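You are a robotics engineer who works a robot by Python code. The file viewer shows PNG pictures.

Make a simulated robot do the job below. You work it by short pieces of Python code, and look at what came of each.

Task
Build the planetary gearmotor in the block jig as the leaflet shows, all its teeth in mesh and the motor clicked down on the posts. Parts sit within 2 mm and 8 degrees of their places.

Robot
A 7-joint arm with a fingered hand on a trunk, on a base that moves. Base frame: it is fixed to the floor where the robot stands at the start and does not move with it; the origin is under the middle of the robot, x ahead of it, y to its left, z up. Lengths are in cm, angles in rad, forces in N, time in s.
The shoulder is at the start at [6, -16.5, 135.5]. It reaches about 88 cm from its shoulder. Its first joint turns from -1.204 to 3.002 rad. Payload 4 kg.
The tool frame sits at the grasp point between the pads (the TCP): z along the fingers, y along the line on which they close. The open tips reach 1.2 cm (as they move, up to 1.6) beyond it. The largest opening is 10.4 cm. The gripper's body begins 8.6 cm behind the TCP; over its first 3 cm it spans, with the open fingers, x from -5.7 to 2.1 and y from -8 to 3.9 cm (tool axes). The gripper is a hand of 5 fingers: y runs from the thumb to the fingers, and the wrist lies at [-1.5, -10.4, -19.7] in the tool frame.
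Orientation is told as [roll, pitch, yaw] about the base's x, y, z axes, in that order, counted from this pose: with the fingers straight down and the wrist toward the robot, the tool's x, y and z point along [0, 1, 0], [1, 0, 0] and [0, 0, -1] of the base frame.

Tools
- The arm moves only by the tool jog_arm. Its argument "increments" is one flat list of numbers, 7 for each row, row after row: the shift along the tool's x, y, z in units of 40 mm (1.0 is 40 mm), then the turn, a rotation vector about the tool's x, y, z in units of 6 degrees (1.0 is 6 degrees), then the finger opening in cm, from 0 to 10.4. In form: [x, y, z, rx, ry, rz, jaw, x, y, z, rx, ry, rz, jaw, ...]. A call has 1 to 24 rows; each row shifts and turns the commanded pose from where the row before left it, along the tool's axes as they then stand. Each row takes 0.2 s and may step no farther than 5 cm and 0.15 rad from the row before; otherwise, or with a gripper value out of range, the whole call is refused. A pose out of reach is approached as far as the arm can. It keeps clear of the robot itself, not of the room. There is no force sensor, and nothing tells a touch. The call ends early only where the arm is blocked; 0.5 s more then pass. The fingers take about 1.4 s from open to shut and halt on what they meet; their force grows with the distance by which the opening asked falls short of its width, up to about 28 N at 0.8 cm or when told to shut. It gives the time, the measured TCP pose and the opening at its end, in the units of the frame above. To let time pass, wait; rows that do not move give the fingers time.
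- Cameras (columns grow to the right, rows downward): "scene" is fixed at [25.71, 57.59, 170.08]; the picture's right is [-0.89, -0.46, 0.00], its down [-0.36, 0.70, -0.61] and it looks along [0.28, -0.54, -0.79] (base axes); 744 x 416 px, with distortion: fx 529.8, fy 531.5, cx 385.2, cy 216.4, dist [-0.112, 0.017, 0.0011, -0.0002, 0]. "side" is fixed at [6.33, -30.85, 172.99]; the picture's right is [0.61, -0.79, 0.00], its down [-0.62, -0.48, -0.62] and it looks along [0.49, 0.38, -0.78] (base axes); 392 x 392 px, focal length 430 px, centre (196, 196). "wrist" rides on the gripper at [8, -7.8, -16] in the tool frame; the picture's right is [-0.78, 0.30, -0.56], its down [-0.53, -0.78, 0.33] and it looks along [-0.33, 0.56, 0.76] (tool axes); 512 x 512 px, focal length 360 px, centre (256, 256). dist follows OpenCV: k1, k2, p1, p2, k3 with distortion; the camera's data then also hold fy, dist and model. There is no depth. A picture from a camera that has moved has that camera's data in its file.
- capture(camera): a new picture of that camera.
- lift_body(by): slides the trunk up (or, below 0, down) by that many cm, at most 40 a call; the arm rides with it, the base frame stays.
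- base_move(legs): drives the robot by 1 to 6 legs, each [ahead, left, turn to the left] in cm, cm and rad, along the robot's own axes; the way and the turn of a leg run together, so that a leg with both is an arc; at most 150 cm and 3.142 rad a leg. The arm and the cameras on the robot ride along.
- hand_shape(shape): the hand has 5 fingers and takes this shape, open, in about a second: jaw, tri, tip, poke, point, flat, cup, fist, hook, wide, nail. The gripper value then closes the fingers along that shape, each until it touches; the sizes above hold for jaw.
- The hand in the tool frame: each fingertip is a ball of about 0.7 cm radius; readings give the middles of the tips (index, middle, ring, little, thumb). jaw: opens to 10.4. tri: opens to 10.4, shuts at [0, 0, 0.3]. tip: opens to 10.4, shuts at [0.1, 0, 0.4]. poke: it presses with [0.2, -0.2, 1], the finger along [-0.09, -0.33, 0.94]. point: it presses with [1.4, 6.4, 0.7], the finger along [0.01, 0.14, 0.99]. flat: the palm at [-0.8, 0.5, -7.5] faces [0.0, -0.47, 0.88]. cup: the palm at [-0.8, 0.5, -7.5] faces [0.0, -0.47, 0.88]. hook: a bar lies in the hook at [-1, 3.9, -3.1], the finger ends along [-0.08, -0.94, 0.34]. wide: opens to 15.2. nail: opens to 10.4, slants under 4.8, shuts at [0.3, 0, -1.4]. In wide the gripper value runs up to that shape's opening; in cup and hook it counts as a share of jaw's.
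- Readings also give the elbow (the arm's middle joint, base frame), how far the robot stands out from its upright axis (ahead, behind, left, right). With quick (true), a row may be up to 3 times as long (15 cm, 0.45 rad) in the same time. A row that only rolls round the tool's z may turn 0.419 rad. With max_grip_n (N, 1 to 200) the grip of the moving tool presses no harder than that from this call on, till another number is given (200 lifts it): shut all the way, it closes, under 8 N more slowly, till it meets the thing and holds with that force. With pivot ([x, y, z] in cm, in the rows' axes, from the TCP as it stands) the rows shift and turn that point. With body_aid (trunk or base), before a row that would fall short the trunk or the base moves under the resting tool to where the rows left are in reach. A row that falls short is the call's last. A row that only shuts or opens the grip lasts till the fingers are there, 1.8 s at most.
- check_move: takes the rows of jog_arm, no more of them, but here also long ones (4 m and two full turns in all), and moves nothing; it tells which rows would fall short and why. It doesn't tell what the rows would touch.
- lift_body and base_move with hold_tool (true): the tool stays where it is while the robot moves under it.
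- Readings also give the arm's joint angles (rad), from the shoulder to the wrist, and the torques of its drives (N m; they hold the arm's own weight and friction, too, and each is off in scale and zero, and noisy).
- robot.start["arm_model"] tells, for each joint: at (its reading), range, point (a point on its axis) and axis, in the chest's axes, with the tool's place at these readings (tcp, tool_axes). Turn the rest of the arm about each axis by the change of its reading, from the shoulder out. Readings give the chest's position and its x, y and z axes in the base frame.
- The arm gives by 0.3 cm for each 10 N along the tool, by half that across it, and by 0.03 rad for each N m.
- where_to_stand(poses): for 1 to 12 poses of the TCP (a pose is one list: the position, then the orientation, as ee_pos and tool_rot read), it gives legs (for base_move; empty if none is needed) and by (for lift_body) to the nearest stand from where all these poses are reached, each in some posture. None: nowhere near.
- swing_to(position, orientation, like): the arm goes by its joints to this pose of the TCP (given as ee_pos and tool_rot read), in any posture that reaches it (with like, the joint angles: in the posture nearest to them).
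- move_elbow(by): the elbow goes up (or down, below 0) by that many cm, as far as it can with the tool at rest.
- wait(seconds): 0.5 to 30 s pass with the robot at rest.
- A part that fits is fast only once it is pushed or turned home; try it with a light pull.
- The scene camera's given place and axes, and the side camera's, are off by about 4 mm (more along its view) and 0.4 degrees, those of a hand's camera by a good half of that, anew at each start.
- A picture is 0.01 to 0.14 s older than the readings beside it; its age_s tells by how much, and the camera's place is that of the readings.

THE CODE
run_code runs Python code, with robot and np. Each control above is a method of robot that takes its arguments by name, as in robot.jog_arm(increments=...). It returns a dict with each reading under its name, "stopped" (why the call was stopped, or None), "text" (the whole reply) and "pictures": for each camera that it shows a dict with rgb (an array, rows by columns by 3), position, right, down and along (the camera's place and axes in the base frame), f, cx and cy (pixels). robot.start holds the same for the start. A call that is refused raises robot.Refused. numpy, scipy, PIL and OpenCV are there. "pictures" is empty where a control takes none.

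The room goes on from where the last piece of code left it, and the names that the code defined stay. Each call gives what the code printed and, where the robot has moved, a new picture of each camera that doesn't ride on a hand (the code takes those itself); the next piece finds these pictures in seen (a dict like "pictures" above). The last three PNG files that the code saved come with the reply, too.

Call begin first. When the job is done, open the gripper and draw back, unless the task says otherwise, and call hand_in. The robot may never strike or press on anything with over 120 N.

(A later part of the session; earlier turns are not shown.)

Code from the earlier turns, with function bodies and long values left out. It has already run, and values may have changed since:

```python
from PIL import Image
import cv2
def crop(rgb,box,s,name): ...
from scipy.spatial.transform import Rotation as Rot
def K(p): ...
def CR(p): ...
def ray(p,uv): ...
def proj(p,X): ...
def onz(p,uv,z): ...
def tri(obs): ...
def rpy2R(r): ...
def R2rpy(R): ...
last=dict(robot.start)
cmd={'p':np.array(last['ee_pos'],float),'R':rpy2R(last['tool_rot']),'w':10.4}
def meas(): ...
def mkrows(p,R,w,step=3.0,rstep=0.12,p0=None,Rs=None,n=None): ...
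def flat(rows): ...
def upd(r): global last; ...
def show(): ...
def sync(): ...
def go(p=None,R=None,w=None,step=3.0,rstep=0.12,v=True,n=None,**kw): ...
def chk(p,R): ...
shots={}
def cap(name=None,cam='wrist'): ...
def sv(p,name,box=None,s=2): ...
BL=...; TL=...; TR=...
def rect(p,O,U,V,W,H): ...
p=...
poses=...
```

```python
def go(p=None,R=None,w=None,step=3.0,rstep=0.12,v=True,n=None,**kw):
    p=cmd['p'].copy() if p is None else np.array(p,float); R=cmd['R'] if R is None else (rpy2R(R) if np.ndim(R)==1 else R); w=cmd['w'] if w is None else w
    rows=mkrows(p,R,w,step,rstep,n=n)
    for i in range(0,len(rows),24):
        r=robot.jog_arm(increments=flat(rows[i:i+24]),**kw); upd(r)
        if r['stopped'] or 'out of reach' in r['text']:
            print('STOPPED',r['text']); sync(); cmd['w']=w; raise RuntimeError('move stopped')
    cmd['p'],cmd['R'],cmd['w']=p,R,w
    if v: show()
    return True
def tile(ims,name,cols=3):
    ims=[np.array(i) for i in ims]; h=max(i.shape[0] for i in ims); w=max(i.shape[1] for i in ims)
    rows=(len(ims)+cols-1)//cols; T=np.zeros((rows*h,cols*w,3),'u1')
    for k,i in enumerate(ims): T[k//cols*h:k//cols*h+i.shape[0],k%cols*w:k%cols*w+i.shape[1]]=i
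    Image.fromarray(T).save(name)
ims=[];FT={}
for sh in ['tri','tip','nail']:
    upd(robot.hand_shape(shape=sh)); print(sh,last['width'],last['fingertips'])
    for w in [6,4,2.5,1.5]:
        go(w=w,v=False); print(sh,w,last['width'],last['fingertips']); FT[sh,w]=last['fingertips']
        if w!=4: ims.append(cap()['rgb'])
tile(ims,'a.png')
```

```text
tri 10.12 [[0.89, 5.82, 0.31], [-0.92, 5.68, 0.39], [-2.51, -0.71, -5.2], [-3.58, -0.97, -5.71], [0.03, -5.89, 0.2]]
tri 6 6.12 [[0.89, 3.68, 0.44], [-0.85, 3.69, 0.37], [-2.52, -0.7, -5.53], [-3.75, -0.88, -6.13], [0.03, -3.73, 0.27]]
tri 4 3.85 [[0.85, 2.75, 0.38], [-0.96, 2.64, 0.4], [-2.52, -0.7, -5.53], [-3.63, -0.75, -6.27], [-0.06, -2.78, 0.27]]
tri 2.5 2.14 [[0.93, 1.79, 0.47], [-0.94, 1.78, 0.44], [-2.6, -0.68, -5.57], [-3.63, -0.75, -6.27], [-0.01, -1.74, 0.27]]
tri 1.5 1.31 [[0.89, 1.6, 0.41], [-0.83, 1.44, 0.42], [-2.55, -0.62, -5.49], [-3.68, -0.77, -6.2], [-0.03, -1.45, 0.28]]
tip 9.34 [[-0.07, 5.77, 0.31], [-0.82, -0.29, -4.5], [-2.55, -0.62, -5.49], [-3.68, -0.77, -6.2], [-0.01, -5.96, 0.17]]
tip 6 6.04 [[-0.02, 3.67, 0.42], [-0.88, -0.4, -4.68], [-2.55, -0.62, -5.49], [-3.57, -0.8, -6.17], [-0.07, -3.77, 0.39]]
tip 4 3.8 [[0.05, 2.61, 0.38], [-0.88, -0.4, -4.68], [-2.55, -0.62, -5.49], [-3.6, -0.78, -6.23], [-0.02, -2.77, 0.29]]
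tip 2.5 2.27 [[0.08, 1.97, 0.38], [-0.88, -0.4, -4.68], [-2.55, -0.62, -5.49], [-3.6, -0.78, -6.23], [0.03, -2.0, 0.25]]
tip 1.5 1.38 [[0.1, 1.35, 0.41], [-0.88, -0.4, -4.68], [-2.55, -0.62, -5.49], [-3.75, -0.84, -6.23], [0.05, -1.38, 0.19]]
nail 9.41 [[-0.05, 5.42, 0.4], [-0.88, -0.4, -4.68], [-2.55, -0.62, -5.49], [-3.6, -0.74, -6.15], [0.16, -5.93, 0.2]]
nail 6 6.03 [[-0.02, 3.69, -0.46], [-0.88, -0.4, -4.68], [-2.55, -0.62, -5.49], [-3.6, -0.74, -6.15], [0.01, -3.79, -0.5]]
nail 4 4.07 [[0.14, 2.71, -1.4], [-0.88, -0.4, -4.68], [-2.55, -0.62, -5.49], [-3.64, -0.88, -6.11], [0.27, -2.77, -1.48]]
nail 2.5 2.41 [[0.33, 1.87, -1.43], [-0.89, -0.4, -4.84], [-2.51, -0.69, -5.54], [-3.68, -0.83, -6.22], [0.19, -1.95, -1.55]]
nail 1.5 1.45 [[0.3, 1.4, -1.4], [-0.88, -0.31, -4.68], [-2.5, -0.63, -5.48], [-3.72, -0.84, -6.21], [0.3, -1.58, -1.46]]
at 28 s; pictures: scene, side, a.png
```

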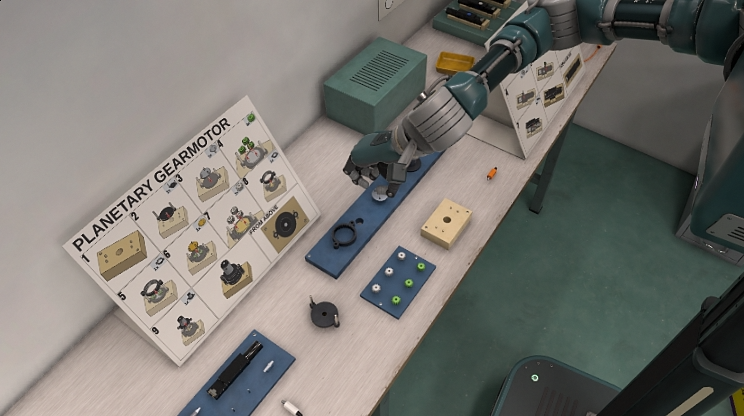

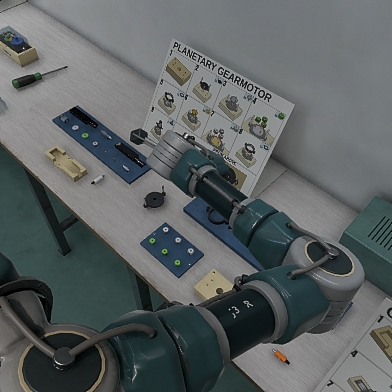

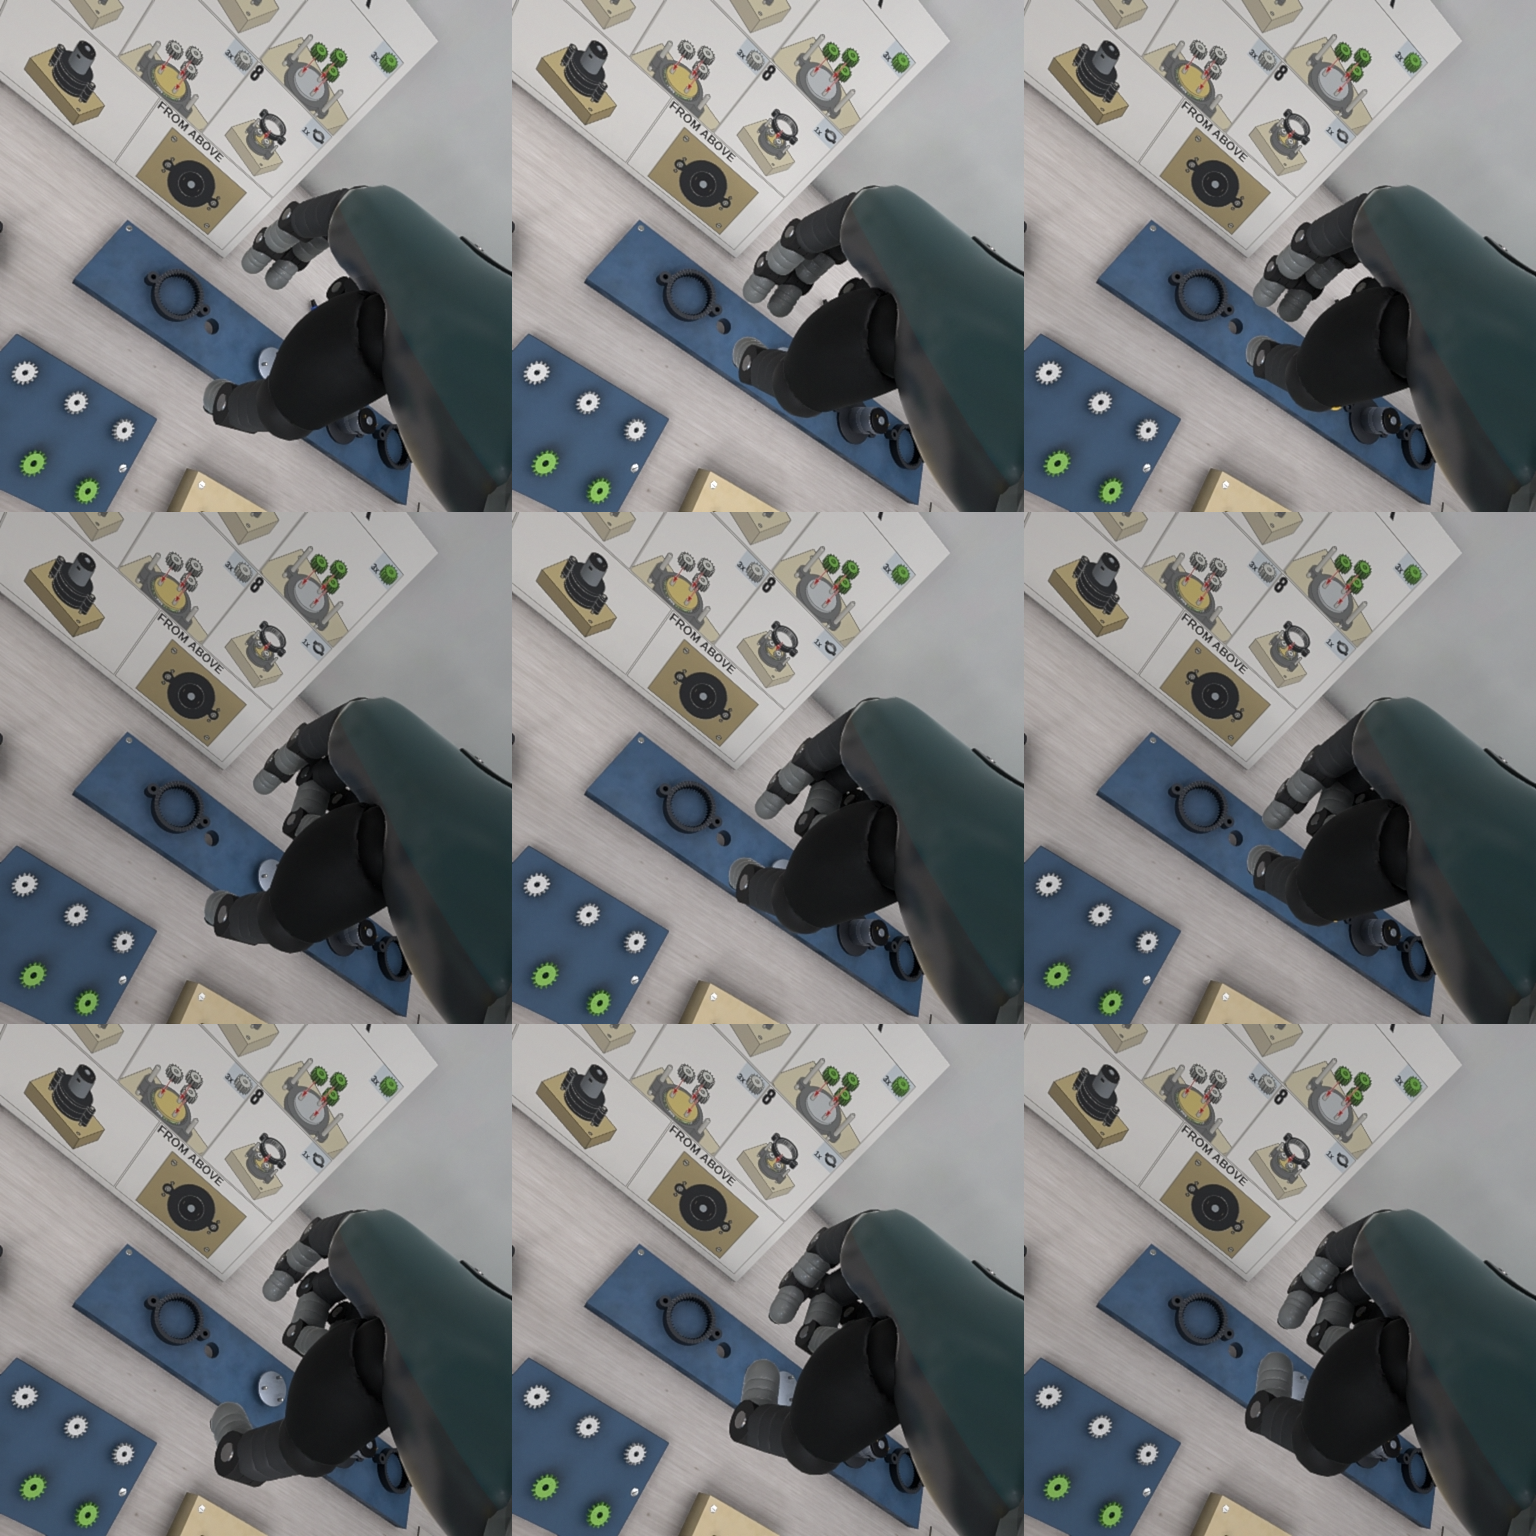

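```python
upd(robot.hand_shape(shape='tip')); go(w=7,v=False)
upd(robot.lift_body(by=-10,hold_tool=True)); show(); sync()
J=np.array([44.8,-8.1,82.0])
def viewpose(X,off,yaw,h):
    R=rpy2R([0,0,yaw]); p=np.array(X,float)-R@np.array([off[0],off[1],h]); return p,R
ims=[]
for i,(off,yaw) in enumerate([((3,-1),0),((5,4),0),((3,-1),-0.9),((3,-1),0.9),((4,0),-1.5),((4,-4),0)]):
    p,R=viewpose(J,off,yaw,5.5)
    go(p,R); ims.append(cap('jig%d'%i)['rgb'])
tile(ims,'a.png')
```

```text
t 32.8 pos [55.14, 5.17, 100.15] rot [0.003, -0.001, -0.001] w 7.37 stop None | cmd [ 55.   5. 100.] [0. 0. 0.]
t 34.8 pos [45.81, -11.02, 87.5] rot [0.003, -0.001, -0.003] w 7.37 stop None | cmd [ 45.8 -11.1  87.5] [0. 0. 0.]
t 35.7 pos [40.76, -13.01, 87.53] rot [0.003, -0.001, -0.001] w 7.37 stop None | cmd [ 40.8 -13.1  87.5] [0. 0. 0.]
t 37.8 pos [42.97, -10.83, 87.42] rot [-0.001, -0.001, -0.893] w 7.37 stop None | cmd [ 43.072 -10.748  87.5  ] [ 0.   0.  -0.9]
t 41.3 pos [47.86, -9.3, 87.29] rot [-0.003, 0.0, 0.907] w 7.37 stop None | cmd [47.772 -9.182 87.5  ] [0.  0.  0.9]
t 46.0 pos [40.86, -8.46, 87.32] rot [-0.001, 0.007, -1.495] w 7.37 stop None | cmd [40.81  -8.383 87.5  ] [ 0.   0.  -1.5]
t 48.9 pos [48.72, -12.24, 87.35] rot [-0.003, 0.0, 0.007] w 7.37 stop None | cmd [ 48.8 -12.1  87.5] [0. 0. 0.]
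at 49 s; pictures: scene, side, a.png
```

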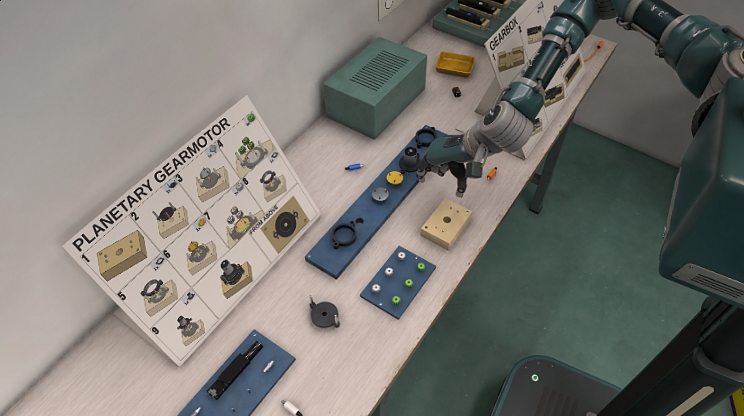

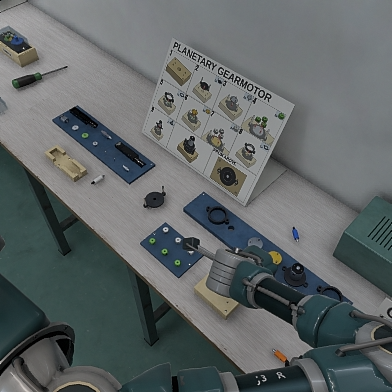

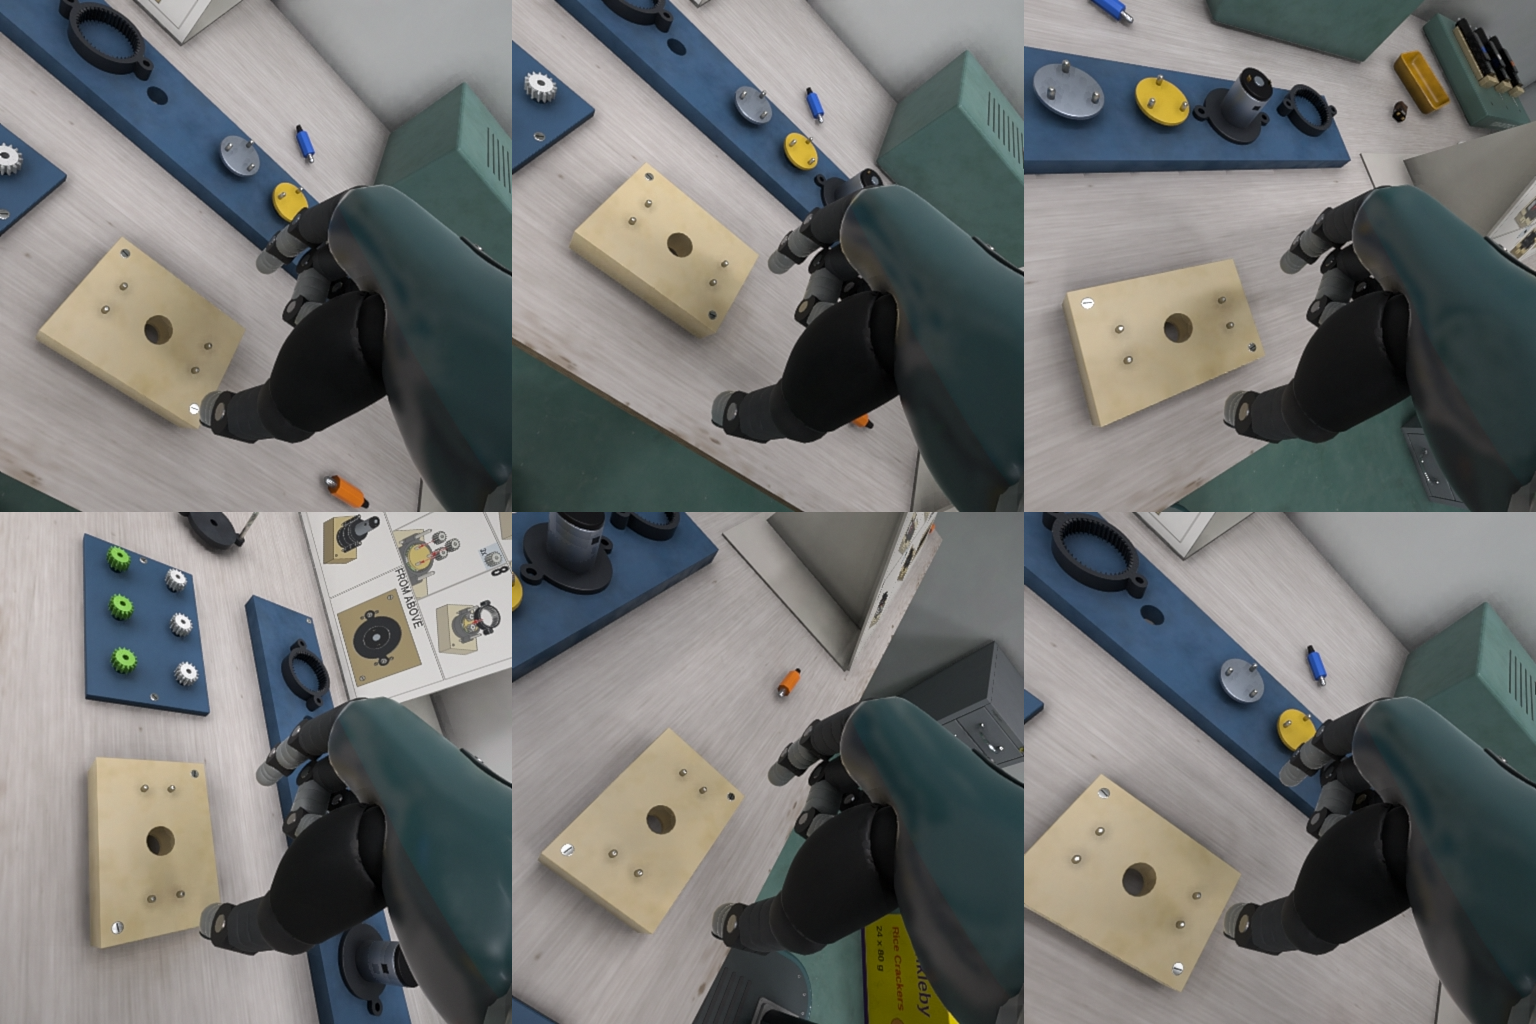

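```python
ims=[]
go(cmd['p']+[0,0,3],v=False)
for nm,X,lst in [('gear',[47.6,8.6,81.5],[((3,0),0),((3,0),0.8),((3,0),-0.8)]),('hous',[56.3,22,82.5],[((3,0),-0.7),((3,0),0),((3,0),0.7)]),('ringa',[62,5,82],[((3,-1),0),((3,-1),-0.8)]),('carr',[60,-10.5,83],[((3,0),0)])]:
    for i,(off,yaw) in enumerate(lst):
        p,R=viewpose(X,off,yaw,6)
        go(p,R,v=False); ims.append(cap(nm+'%d'%i)['rgb'])
tile(ims,'a.png')
for k,p in shots.items():
    print(k,p['tR'].T@(p['position']-p['tp']),(CR(p)@p['tR']).ravel(),p['f'],p['age_s'])
```

```text
leaf0 [  8.324  -7.59  -16.113] [-0.775  0.297 -0.558 -0.536 -0.777  0.33  -0.335  0.555  0.761] 359.7 0.021
leaf1 [  8.018  -7.629 -16.252] [-0.775  0.297 -0.558 -0.536 -0.776  0.333 -0.334  0.557  0.761] 359.7 0.036
leaf2 [  8.028  -7.653 -16.174] [-0.777  0.296 -0.556 -0.534 -0.778  0.332 -0.334  0.555  0.762] 359.7 0.047
jig0 [  8.046  -7.568 -16.224] [-0.775  0.299 -0.556 -0.537 -0.776  0.332 -0.332  0.556  0.762] 359.7 0.05
jig1 [  8.27   -7.562 -15.973] [-0.776  0.297 -0.556 -0.535 -0.777  0.332 -0.334  0.555  0.762] 359.7 0.053
jig2 [  8.208  -7.792 -16.136] [-0.775  0.295 -0.558 -0.535 -0.777  0.332 -0.336  0.556  0.76 ] 359.7 0.026
jig3 [  8.119  -7.721 -16.104] [-0.777  0.295 -0.556 -0.534 -0.777  0.333 -0.334  0.556  0.761] 359.7 0.038
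jig4 [  8.31   -7.794 -16.074] [-0.774  0.294 -0.56  -0.534 -0.778  0.33  -0.339  0.555  0.76 ] 359.7 0.036
jig5 [  8.235  -7.532 -16.075] [-0.776  0.295 -0.557 -0.533 -0.779  0.331 -0.336  0.554  0.762] 359.7 0.029
gear0 [  8.061  -7.786 -16.187] [-0.778  0.295 -0.555 -0.534 -0.776  0.336 -0.331  0.558  0.761] 359.7 0.02
gear1 [  7.983  -7.594 -16.203] [-0.777  0.296 -0.556 -0.534 -0.778  0.331 -0.334  0.554  0.763] 359.7 0.043
gear2 [  8.224  -7.788 -16.039] [-0.775  0.297 -0.558 -0.535 -0.778  0.329 -0.337  0.554  0.762] 359.7 0.02
hous0 [  8.325  -7.781 -16.148] [-0.777  0.297 -0.555 -0.535 -0.777  0.332 -0.333  0.555  0.762] 359.7 0.045
hous1 [  8.214  -7.688 -15.974] [-0.774  0.299 -0.557 -0.537 -0.776  0.33  -0.334  0.555  0.762] 359.7 0.051
hous2 [  7.82  -7.48 -16.16] [-0.776  0.297 -0.556 -0.535 -0.777  0.332 -0.334  0.555  0.762] 359.7 0.023
ringa0 [  8.274  -7.545 -16.091] [-0.774  0.297 -0.559 -0.537 -0.776  0.332 -0.335  0.557  0.76 ] 359.7 0.029
ringa1 [  8.231  -7.701 -16.244] [-0.777  0.297 -0.555 -0.534 -0.779  0.33  -0.334  0.553  0.763] 359.7 0.035
carr0 [  8.118  -7.553 -16.188] [-0.777  0.296 -0.556 -0.535 -0.777  0.333 -0.333  0.556  0.762] 359.7 0.025
at 68 s; pictures: scene, side, a.png
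```

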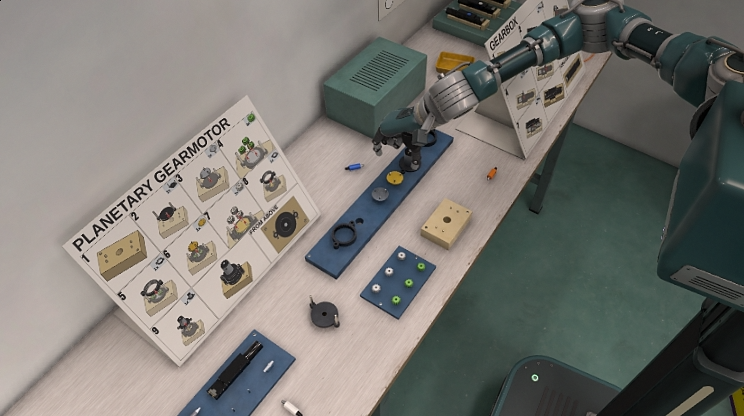

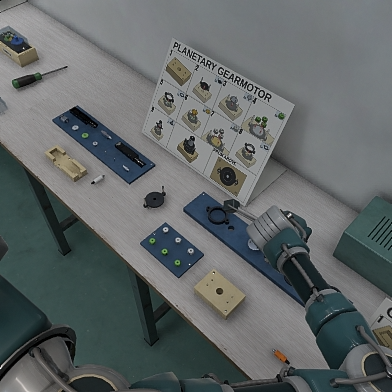

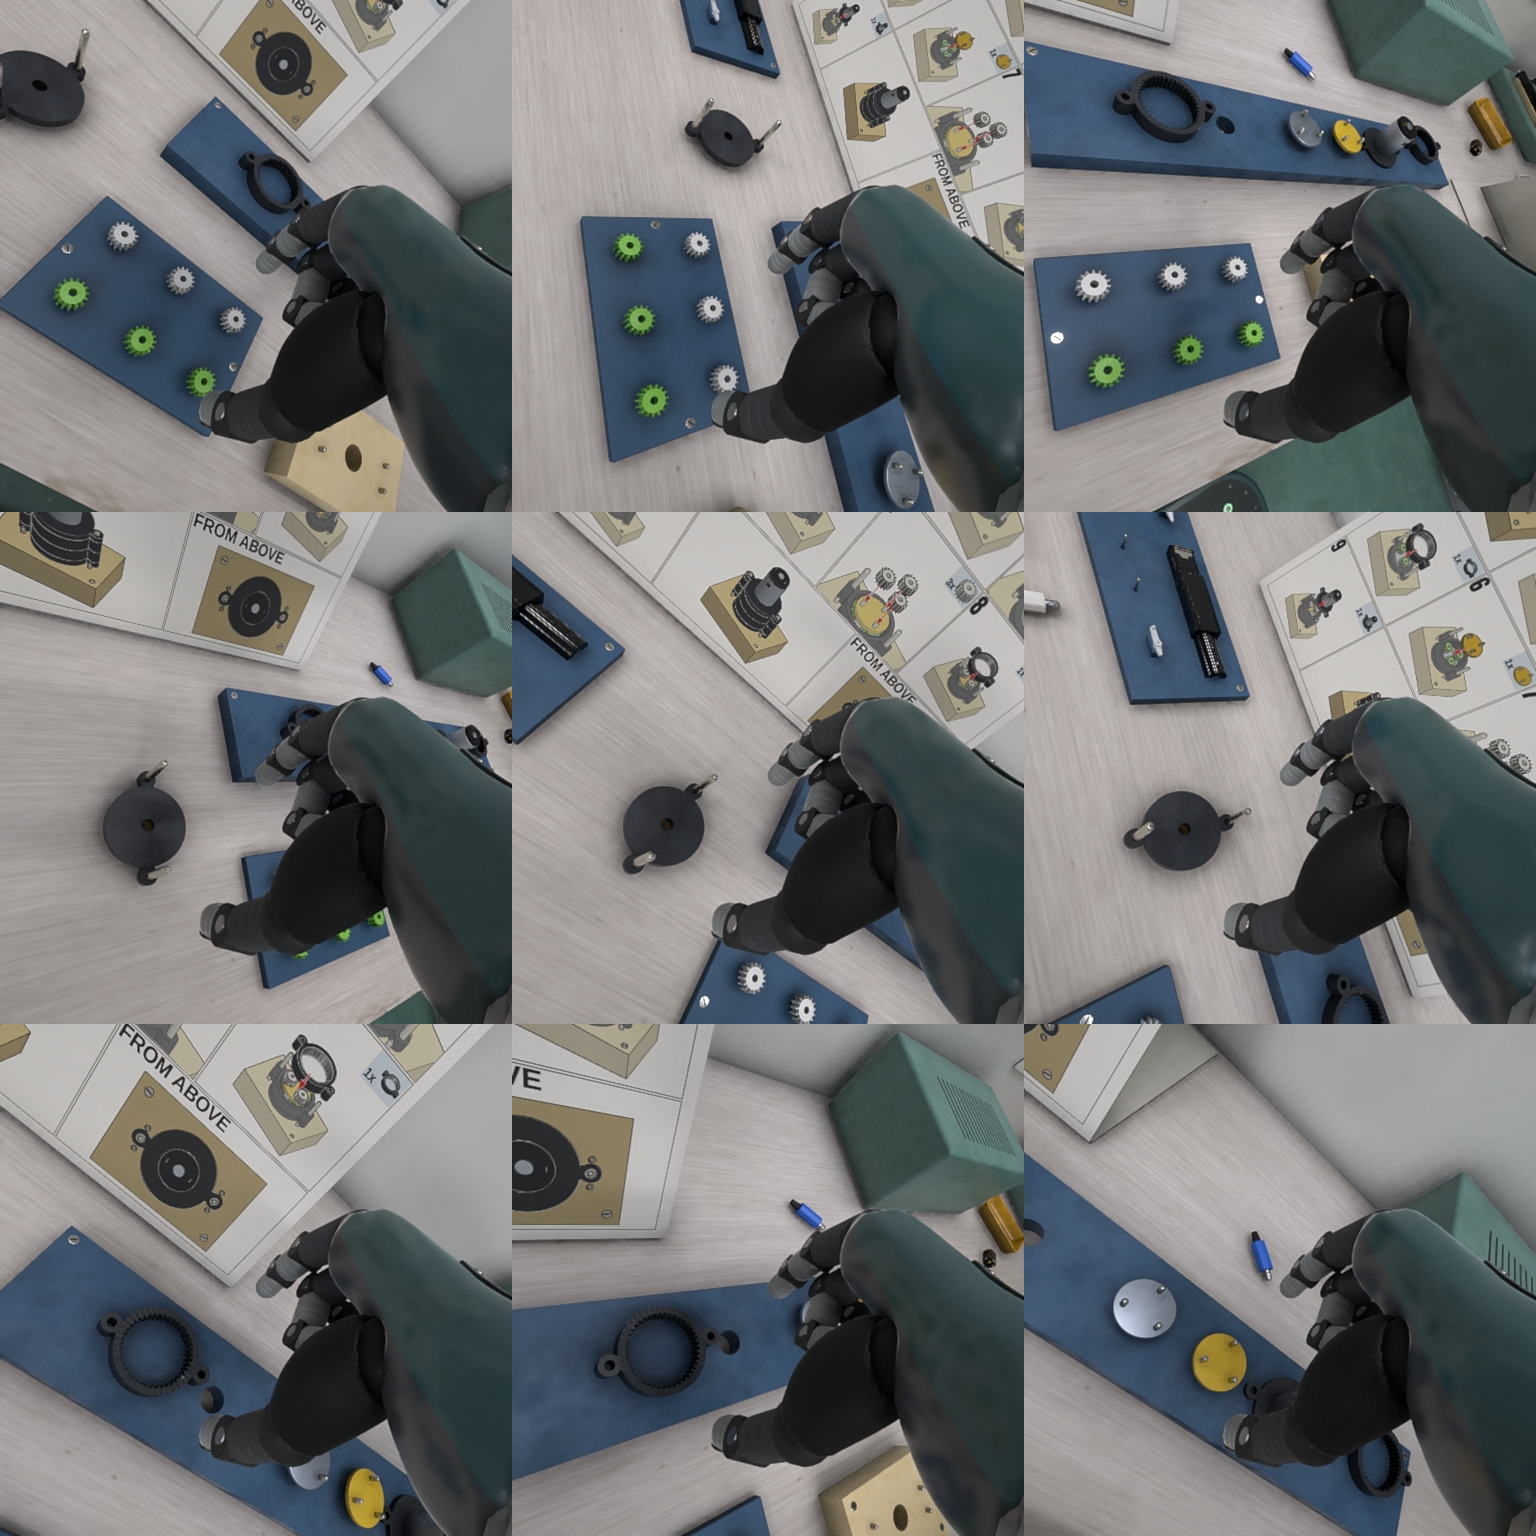

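```python
def T_(n,u,v): return (shots[n],(u%512,v%512))
L0={
'jhole':[('jig0',158.5,329.5),('jig1',679.5,245),('jig2',1178.5,328),('jig3',160.5,841),('jig4',661,820),('jig5',1139,879)],
'jsA':[('jig0',125,253),('jig1',649,177),('jig2',1087,303),('jig3',194.5,773.5),('jig4',567.5,850),('jig5',1104,793)],
'jsB':[('jig0',194.5,409),('jig1',712,315),('jig2',1252,347),('jig3',117.5,927.5),('jig4',731,796.5),('jig5',1177.5,969)],
'jcA':[('jig0',123,236),('jig1',647,163),('jig2',1065,292.5),('jig3',205,764),('jig4',543,855),('jig5',1101,774)],
'jcC':[('jig0',245,331),('jig1',757,257),('jig2',1232.5,259.5),('jig4',669,728.5),('jig5',1241,874)],
'jcD':[('jig0',40,331),('jig1',573,234),('jig2',1101,425.5),('jig3',97,757.5),('jig4',652,933)],
'jcB':[('jig1',715,332),('jig2',1264,356),('jig3',101,948),('jig4',743,795),('jig5',1182,992)],
'gsA':[('gear0',67.5,248),('gear1',655,225),('gear2',1056.5,338),('jig3',143,560.5)],
'gsB':[('gear0',233,366.5),('gear1',690,423),('gear2',1259,299.5),('jig3',154,697),('jig1',539,136)],
'gcA':[('gear0',107,196),('gear1',711,218.5),('gear2',1036,258),('jig3',193,561.5)],
'gcB':[('gear1',582,216.5),('gear2',1056,430),('jig3',84,533)],
'gcC':[('gear1',613,461),('gear2',1280,357.5),('jig3',85,694)],
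'gcD':[('gear0',262.5,316),('gear2',1250,243.5),('jig3',209,711),('jig1',594.5,109),('jig0',67,174)],
'lsA':[('gear0',218,105.5),('gear2',1033,51),('hous0',234,694.5),('ringa0',73.5,1239)],
'lcA':[('gear0',216,97),('hous0',226,688),('ringa0',71.5,1226)],
'lcB':[('gear0',162,148),('hous0',240,782),('jig3',253,596),('gear1',779,223)],
'osA':[('hous1',609.5,647),('hous2',1240,688),('gear1',773,65.5)],
'lhole':[('jig0',157.5,95.5),('jig1',677,47),('jig5',1152,616),('gear2',1225.5,124.5),('ringa0',212,1399)],
'hhole':[('hous0',148,825.5),('hous1',667.5,824.5),('hous2',1184.5,829.5),('gear0',39.5,85),('gear1',728,135)],
'g1':[('gear0',72.5,294),('gear1',630,245),('gear2',1107,370),('jig3',121.5,556)],
'g2':[('gear0',143,340),('gear1',641,318.5),('gear2',1190,348.5),('jig3',124,604)],
'g3':[('gear0',204.5,381),('gear1',654,400.5),('gear2',1253.5,332.5),('jig3',126,658)],
'w1':[('gear0',125,233.5),('gear1',700,243),('gear2',1094,284),('jig3',179,577)],
'w2':[('gear0',183,278.5),('gear1',713,307),('gear2',1174.5,275),('jig3',183.5,622)],
'w3':[('gear0',236,319),('gear1',728,378.5),('gear2',1238.5,267),('jig3',189,672)],
'grey':[('carr0',1145,1308),('jig2',1069,90),('jig5',1242,680),('jig0',240,155.5),('jig1',754,104.5)],
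'yellow':[('carr0',1220,1362),('jig2',1163,101),('jig1',801,151)],
}
LM={}
for k,o in L0.items():
    X,e=tri([T_(*a) for a in o]); LM[k]=X; print(k,X,e)
def ortho(p,c,z,half=4,res=100):
    # image up = +x, image left = +y
    n=int(2*half*res)+1
    return rect(p,np.array([c[0]+half,c[1]+half,z]),np.array([0,-2*half,0.]),np.array([-2*half,0,0.]),n,n)
tile([ortho(shots['jig%d'%i],LM['jhole'],LM['jhole'][2],6,40) for i in range(6)],'a.png')
```

```text
jhole [45.078 -7.934 82.377] [0.094, 0.244, 0.073, 0.201, 0.06, 0.1]
jsA [48.264 -3.924 82.385] [0.088, 0.203, 0.063, 0.158, 0.062, 0.076]
jsB [ 41.926 -11.94   82.51 ] [0.1, 0.259, 0.025, 0.178, 0.077, 0.104]
jcA [49.132 -3.238 82.411] [0.138, 0.147, 0.098, 0.188, 0.058, 0.099]
jcC [ 47.881 -13.34   82.497] [0.14, 0.196, 0.042, 0.096, 0.035]
jcD [42.202 -2.476 82.203] [0.087, 0.197, 0.047, 0.101, 0.034]
jcB [ 41.063 -12.657  82.318] [0.287, 0.111, 0.179, 0.168, 0.097]
gsA [48.607 15.37  80.816] [0.059, 0.115, 0.037, 0.096]
gsB [47.061  2.512 81.138] [0.026, 0.198, 0.071, 0.195, 0.298]
gcA [52.618 15.312 81.974] [0.118, 0.422, 0.262, 0.268]
gcB [44.147 16.401 80.793] [0.099, 0.041, 0.093]
gcC [42.53   2.331 80.835] [0.119, 0.068, 0.167]
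gcD [51.505  1.593 81.104] [0.076, 0.051, 0.226, 0.171, 0.098]
lsA [66.434 12.748 81.875] [0.031, 0.027, 0.236, 0.197]
lcA [67.126 13.313 81.84 ] [0.04, 0.173, 0.182]
lcB [59.14  14.224 81.435] [0.235, 0.086, 0.171, 0.198]
osA [66.274 31.779 81.267] [0.215, 0.166, 0.053]
lhole [61.457  0.416 82.061] [0.061, 0.093, 0.107, 0.095, 0.03]
hhole [56.827 22.335 81.691] [0.204, 0.239, 0.22, 0.158, 0.031]
g1 [46.087 13.691 82.11 ] [0.068, 0.084, 0.065, 0.057]
g2 [45.567  9.11  82.184] [0.007, 0.071, 0.051, 0.04]
g3 [45.046  4.548 82.18 ] [0.049, 0.1, 0.045, 0.066]
w1 [50.77  13.163 82.193] [0.031, 0.105, 0.052, 0.043]
w2 [50.218  8.618 82.199] [0.034, 0.094, 0.035, 0.051]
w3 [49.689  4.01  82.236] [0.067, 0.098, 0.014, 0.078]
grey [60.575 -7.264 83.32 ] [0.092, 0.174, 0.059, 0.096, 0.055]
yellow [ 59.899 -12.997  83.312] [0.111, 0.109, 0.062]
at 68 s; pictures: a.png
```

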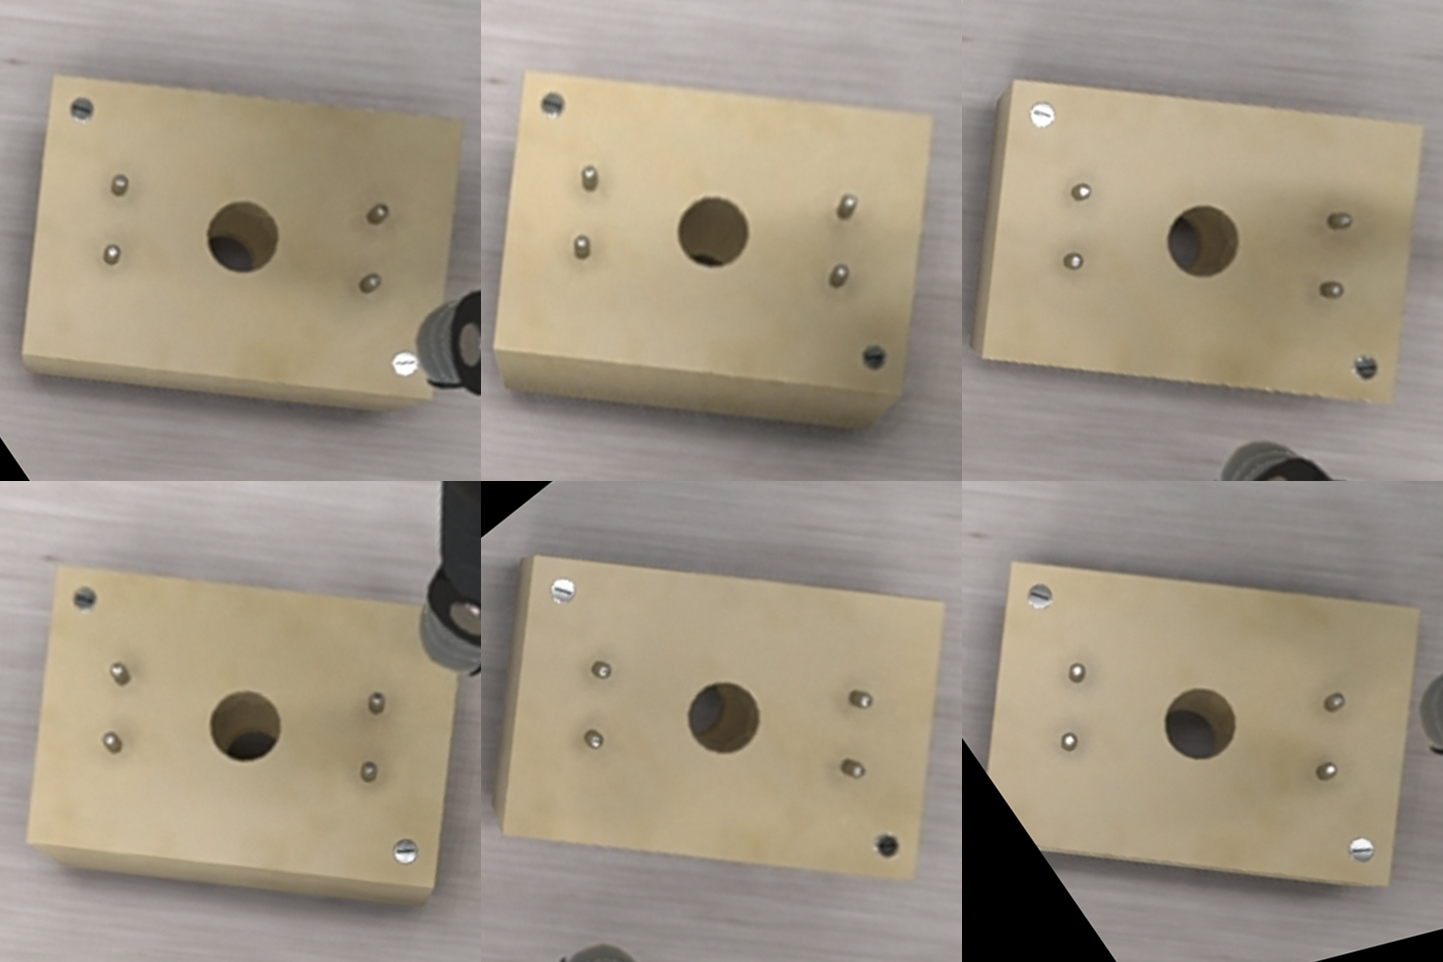

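```python
from scipy.optimize import least_squares
from scipy.ndimage import map_coordinates, gaussian_filter
def pj(p,X):
    c=(np.atleast_2d(X)-p['position'])@CR(p).T
    return np.stack([c[:,0]/c[:,2]*p['f']+p['cx'],c[:,1]/c[:,2]*p['f']+p['cy']],1)
def Rz(a): return Rot.from_rotvec([0,0,a]).as_matrix()
def circ(c,r,n=36,a0=0,a1=2*np.pi,R=None):
    t=np.linspace(a0,a1,n,endpoint=False); e=np.stack([np.cos(t),np.sin(t),0*t],1)
    if R is not None: e=e@R.T
    return np.array(c)+r*e,e      # points, outward normals
def rectm(c,yaw,a,b,sp=0.3,nn=None):
    # a: half width along local x, b: half length along local y
    na,nb=nn or (int(2*a/sp),int(2*b/sp)); Ps=[];Ns=[]
    ta=np.linspace(-1,1,na+2)[1:-1]; tb=np.linspace(-1,1,nb+2)[1:-1]
    for s in(1,-1):
        Ps.append(np.stack([0*tb+s*a,tb*b,0*tb],1)); Ns.append(np.tile([s,0,0],(nb,1)))
        Ps.append(np.stack([ta*a,0*ta+s*b,0*ta],1)); Ns.append(np.tile([0,s,0],(na,1)))
    R=Rz(yaw); return np.vstack(Ps)@R.T+c,np.vstack(Ns)@R.T
def cat(*ms): return np.vstack([m[0] for m in ms]),np.vstack([m[1] for m in ms])
def edges(p,X,N,r=4,sig=0.7,pol=None,up=np.array([0,0,1.])):
    if 'fl' not in p: p['fl']=p['rgb'].astype('f4')
    uv=pj(p,X); Tn=np.cross(up,N); t=pj(p,X+0.01*Tn)-uv; t/=np.linalg.norm(t,axis=1)[:,None]+1e-12
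    n=np.stack([t[:,1],-t[:,0]],1); o=pj(p,X+0.01*N)-uv; n*=np.where((n*o).sum(1)<0,-1,1)[:,None]
    s=np.arange(-r-2,r+2.01,0.25); prof=0
    for dt in(-0.7,0,0.7):
        q=uv[:,None]+s[None,:,None]*n[:,None]+dt*t[:,None]
        prof=prof+np.stack([map_coordinates(p['fl'][...,c],[q[...,1],q[...,0]],order=1,mode='nearest') for c in range(3)],-1)/3
    from scipy.ndimage import gaussian_filter1d
    g=gaussian_filter1d(prof,sig/0.25,axis=1,order=1,mode='nearest')/0.25
    m=np.linalg.norm(g,axis=2) if pol is None else (g*(np.array(pol,float)[...,None,:] if np.ndim(pol)==2 else np.array(pol,float))).sum(2)
    mm=m[:,8:-8]; i=mm.argmax(1)+8; k=np.arange(len(X))
    a,b,c=m[k,i-1],m[k,i],m[k,i+1]; den=a-2*b+c; d=np.where(den<0,0.5*(a-c)/np.where(den<0,den,-1),0)
    off=s[i]+0.25*np.clip(d,-1,1)
    ok=(b>=a)&(b>=c)&(uv>4).all(1)&(uv<507).all(1)&(((X-p['position'])@p['along'])>2)
    cin=prof[k,np.maximum(i-8,0)]; cout=prof[k,np.minimum(i+8,len(s)-1)]
    return dict(uv=uv+off[:,None]*n,n=n,ok=ok,g=b,cin=cin,cout=cout,off=off)
def withpose(p,d):
    q=dict(p); C=CR(p)@Rot.from_rotvec(d[3:6]).as_matrix().T
    q['position']=p['position']+d[:3]; q['right'],q['down'],q['along']=C; return q
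def isjig(c): return (c[:,0]>90)&(c[:,0]-c[:,2]>0.17*c[:,0])&(c[:,1]>0.78*c[:,0])&(c[:,1]<c[:,0])
def isblue(c): return (c[:,2]>50)&(c[:,2]-c[:,0]>0.28*c[:,2])&(c[:,2]>c[:,1]*1.12)
def istable(c): return (c.min(1)>70)&((c.max(1)-c.min(1))<0.16*c.max(1))
def draw(p,curves,name=None,box=None,s=3,pts=None):
    box=box or (0,0,512,512); box=[int(b) for b in box]
    im=np.array(Image.fromarray(p['rgb']).crop(box).resize((int((box[2]-box[0])*s),int((box[3]-box[1])*s)),Image.BICUBIC))
    for j,X in enumerate(curves):
        for u,v in pj(p,X):
            if abs(u)<2000 and abs(v)<2000: cv2.circle(im,(int(round((u-box[0]+.5)*s-.5)),int(round((v-box[1]+.5)*s-.5))),1,[(255,0,0),(0,255,255),(255,0,255),(255,255,0),(0,255,0)][j%5],-1)
    if pts is not None:
        for u,v in pts: cv2.circle(im,(int(round((u-box[0]+.5)*s-.5)),int(round((v-box[1]+.5)*s-.5))),1,(0,255,0),-1)
    if name: Image.fromarray(im).save(name)
    return im
# map parameters: jig (x,y,z,yaw,a,b,r), gear tray (x,y,z,yaw,a,b), long tray(x,y,z,yaw,a,b, hx,hy,hr)
MP=np.array([45.08,-7.93,82.35,-0.112,3.5,5.1,0.88, 47.83,8.9,80.95,-0.115,4.5,7.1, 60.4,-10.0,81.85,-0.115,4.0,23.9,61.46,0.42,0.7])
def mapmodel(m):
    a=rectm(m[0:3],m[3],m[4],m[5],nn=(20,30)); b=circ(m[0:3],m[6],20); c=rectm(m[7:10],m[10],m[11],m[12],nn=(20,30)); d=rectm(m[13:16],m[16],m[17],m[18],nn=(16,90)); e=circ([m[19],m[20],m[15]],m[21],14)
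    X,N=cat(a,b,c,d,e); lab=np.concatenate([[i]*len(q[0]) for i,q in enumerate((a,b,c,d,e))]); return X,N,lab
X,N,lab=mapmodel(MP)
tile([draw(shots[k],[X],s=1.5) for k in ['jig0','jig2','jig3','gear0','gear2','ringa0']],'a.png')
```

```text
at 68 s; pictures: none, as the robot has not moved
```

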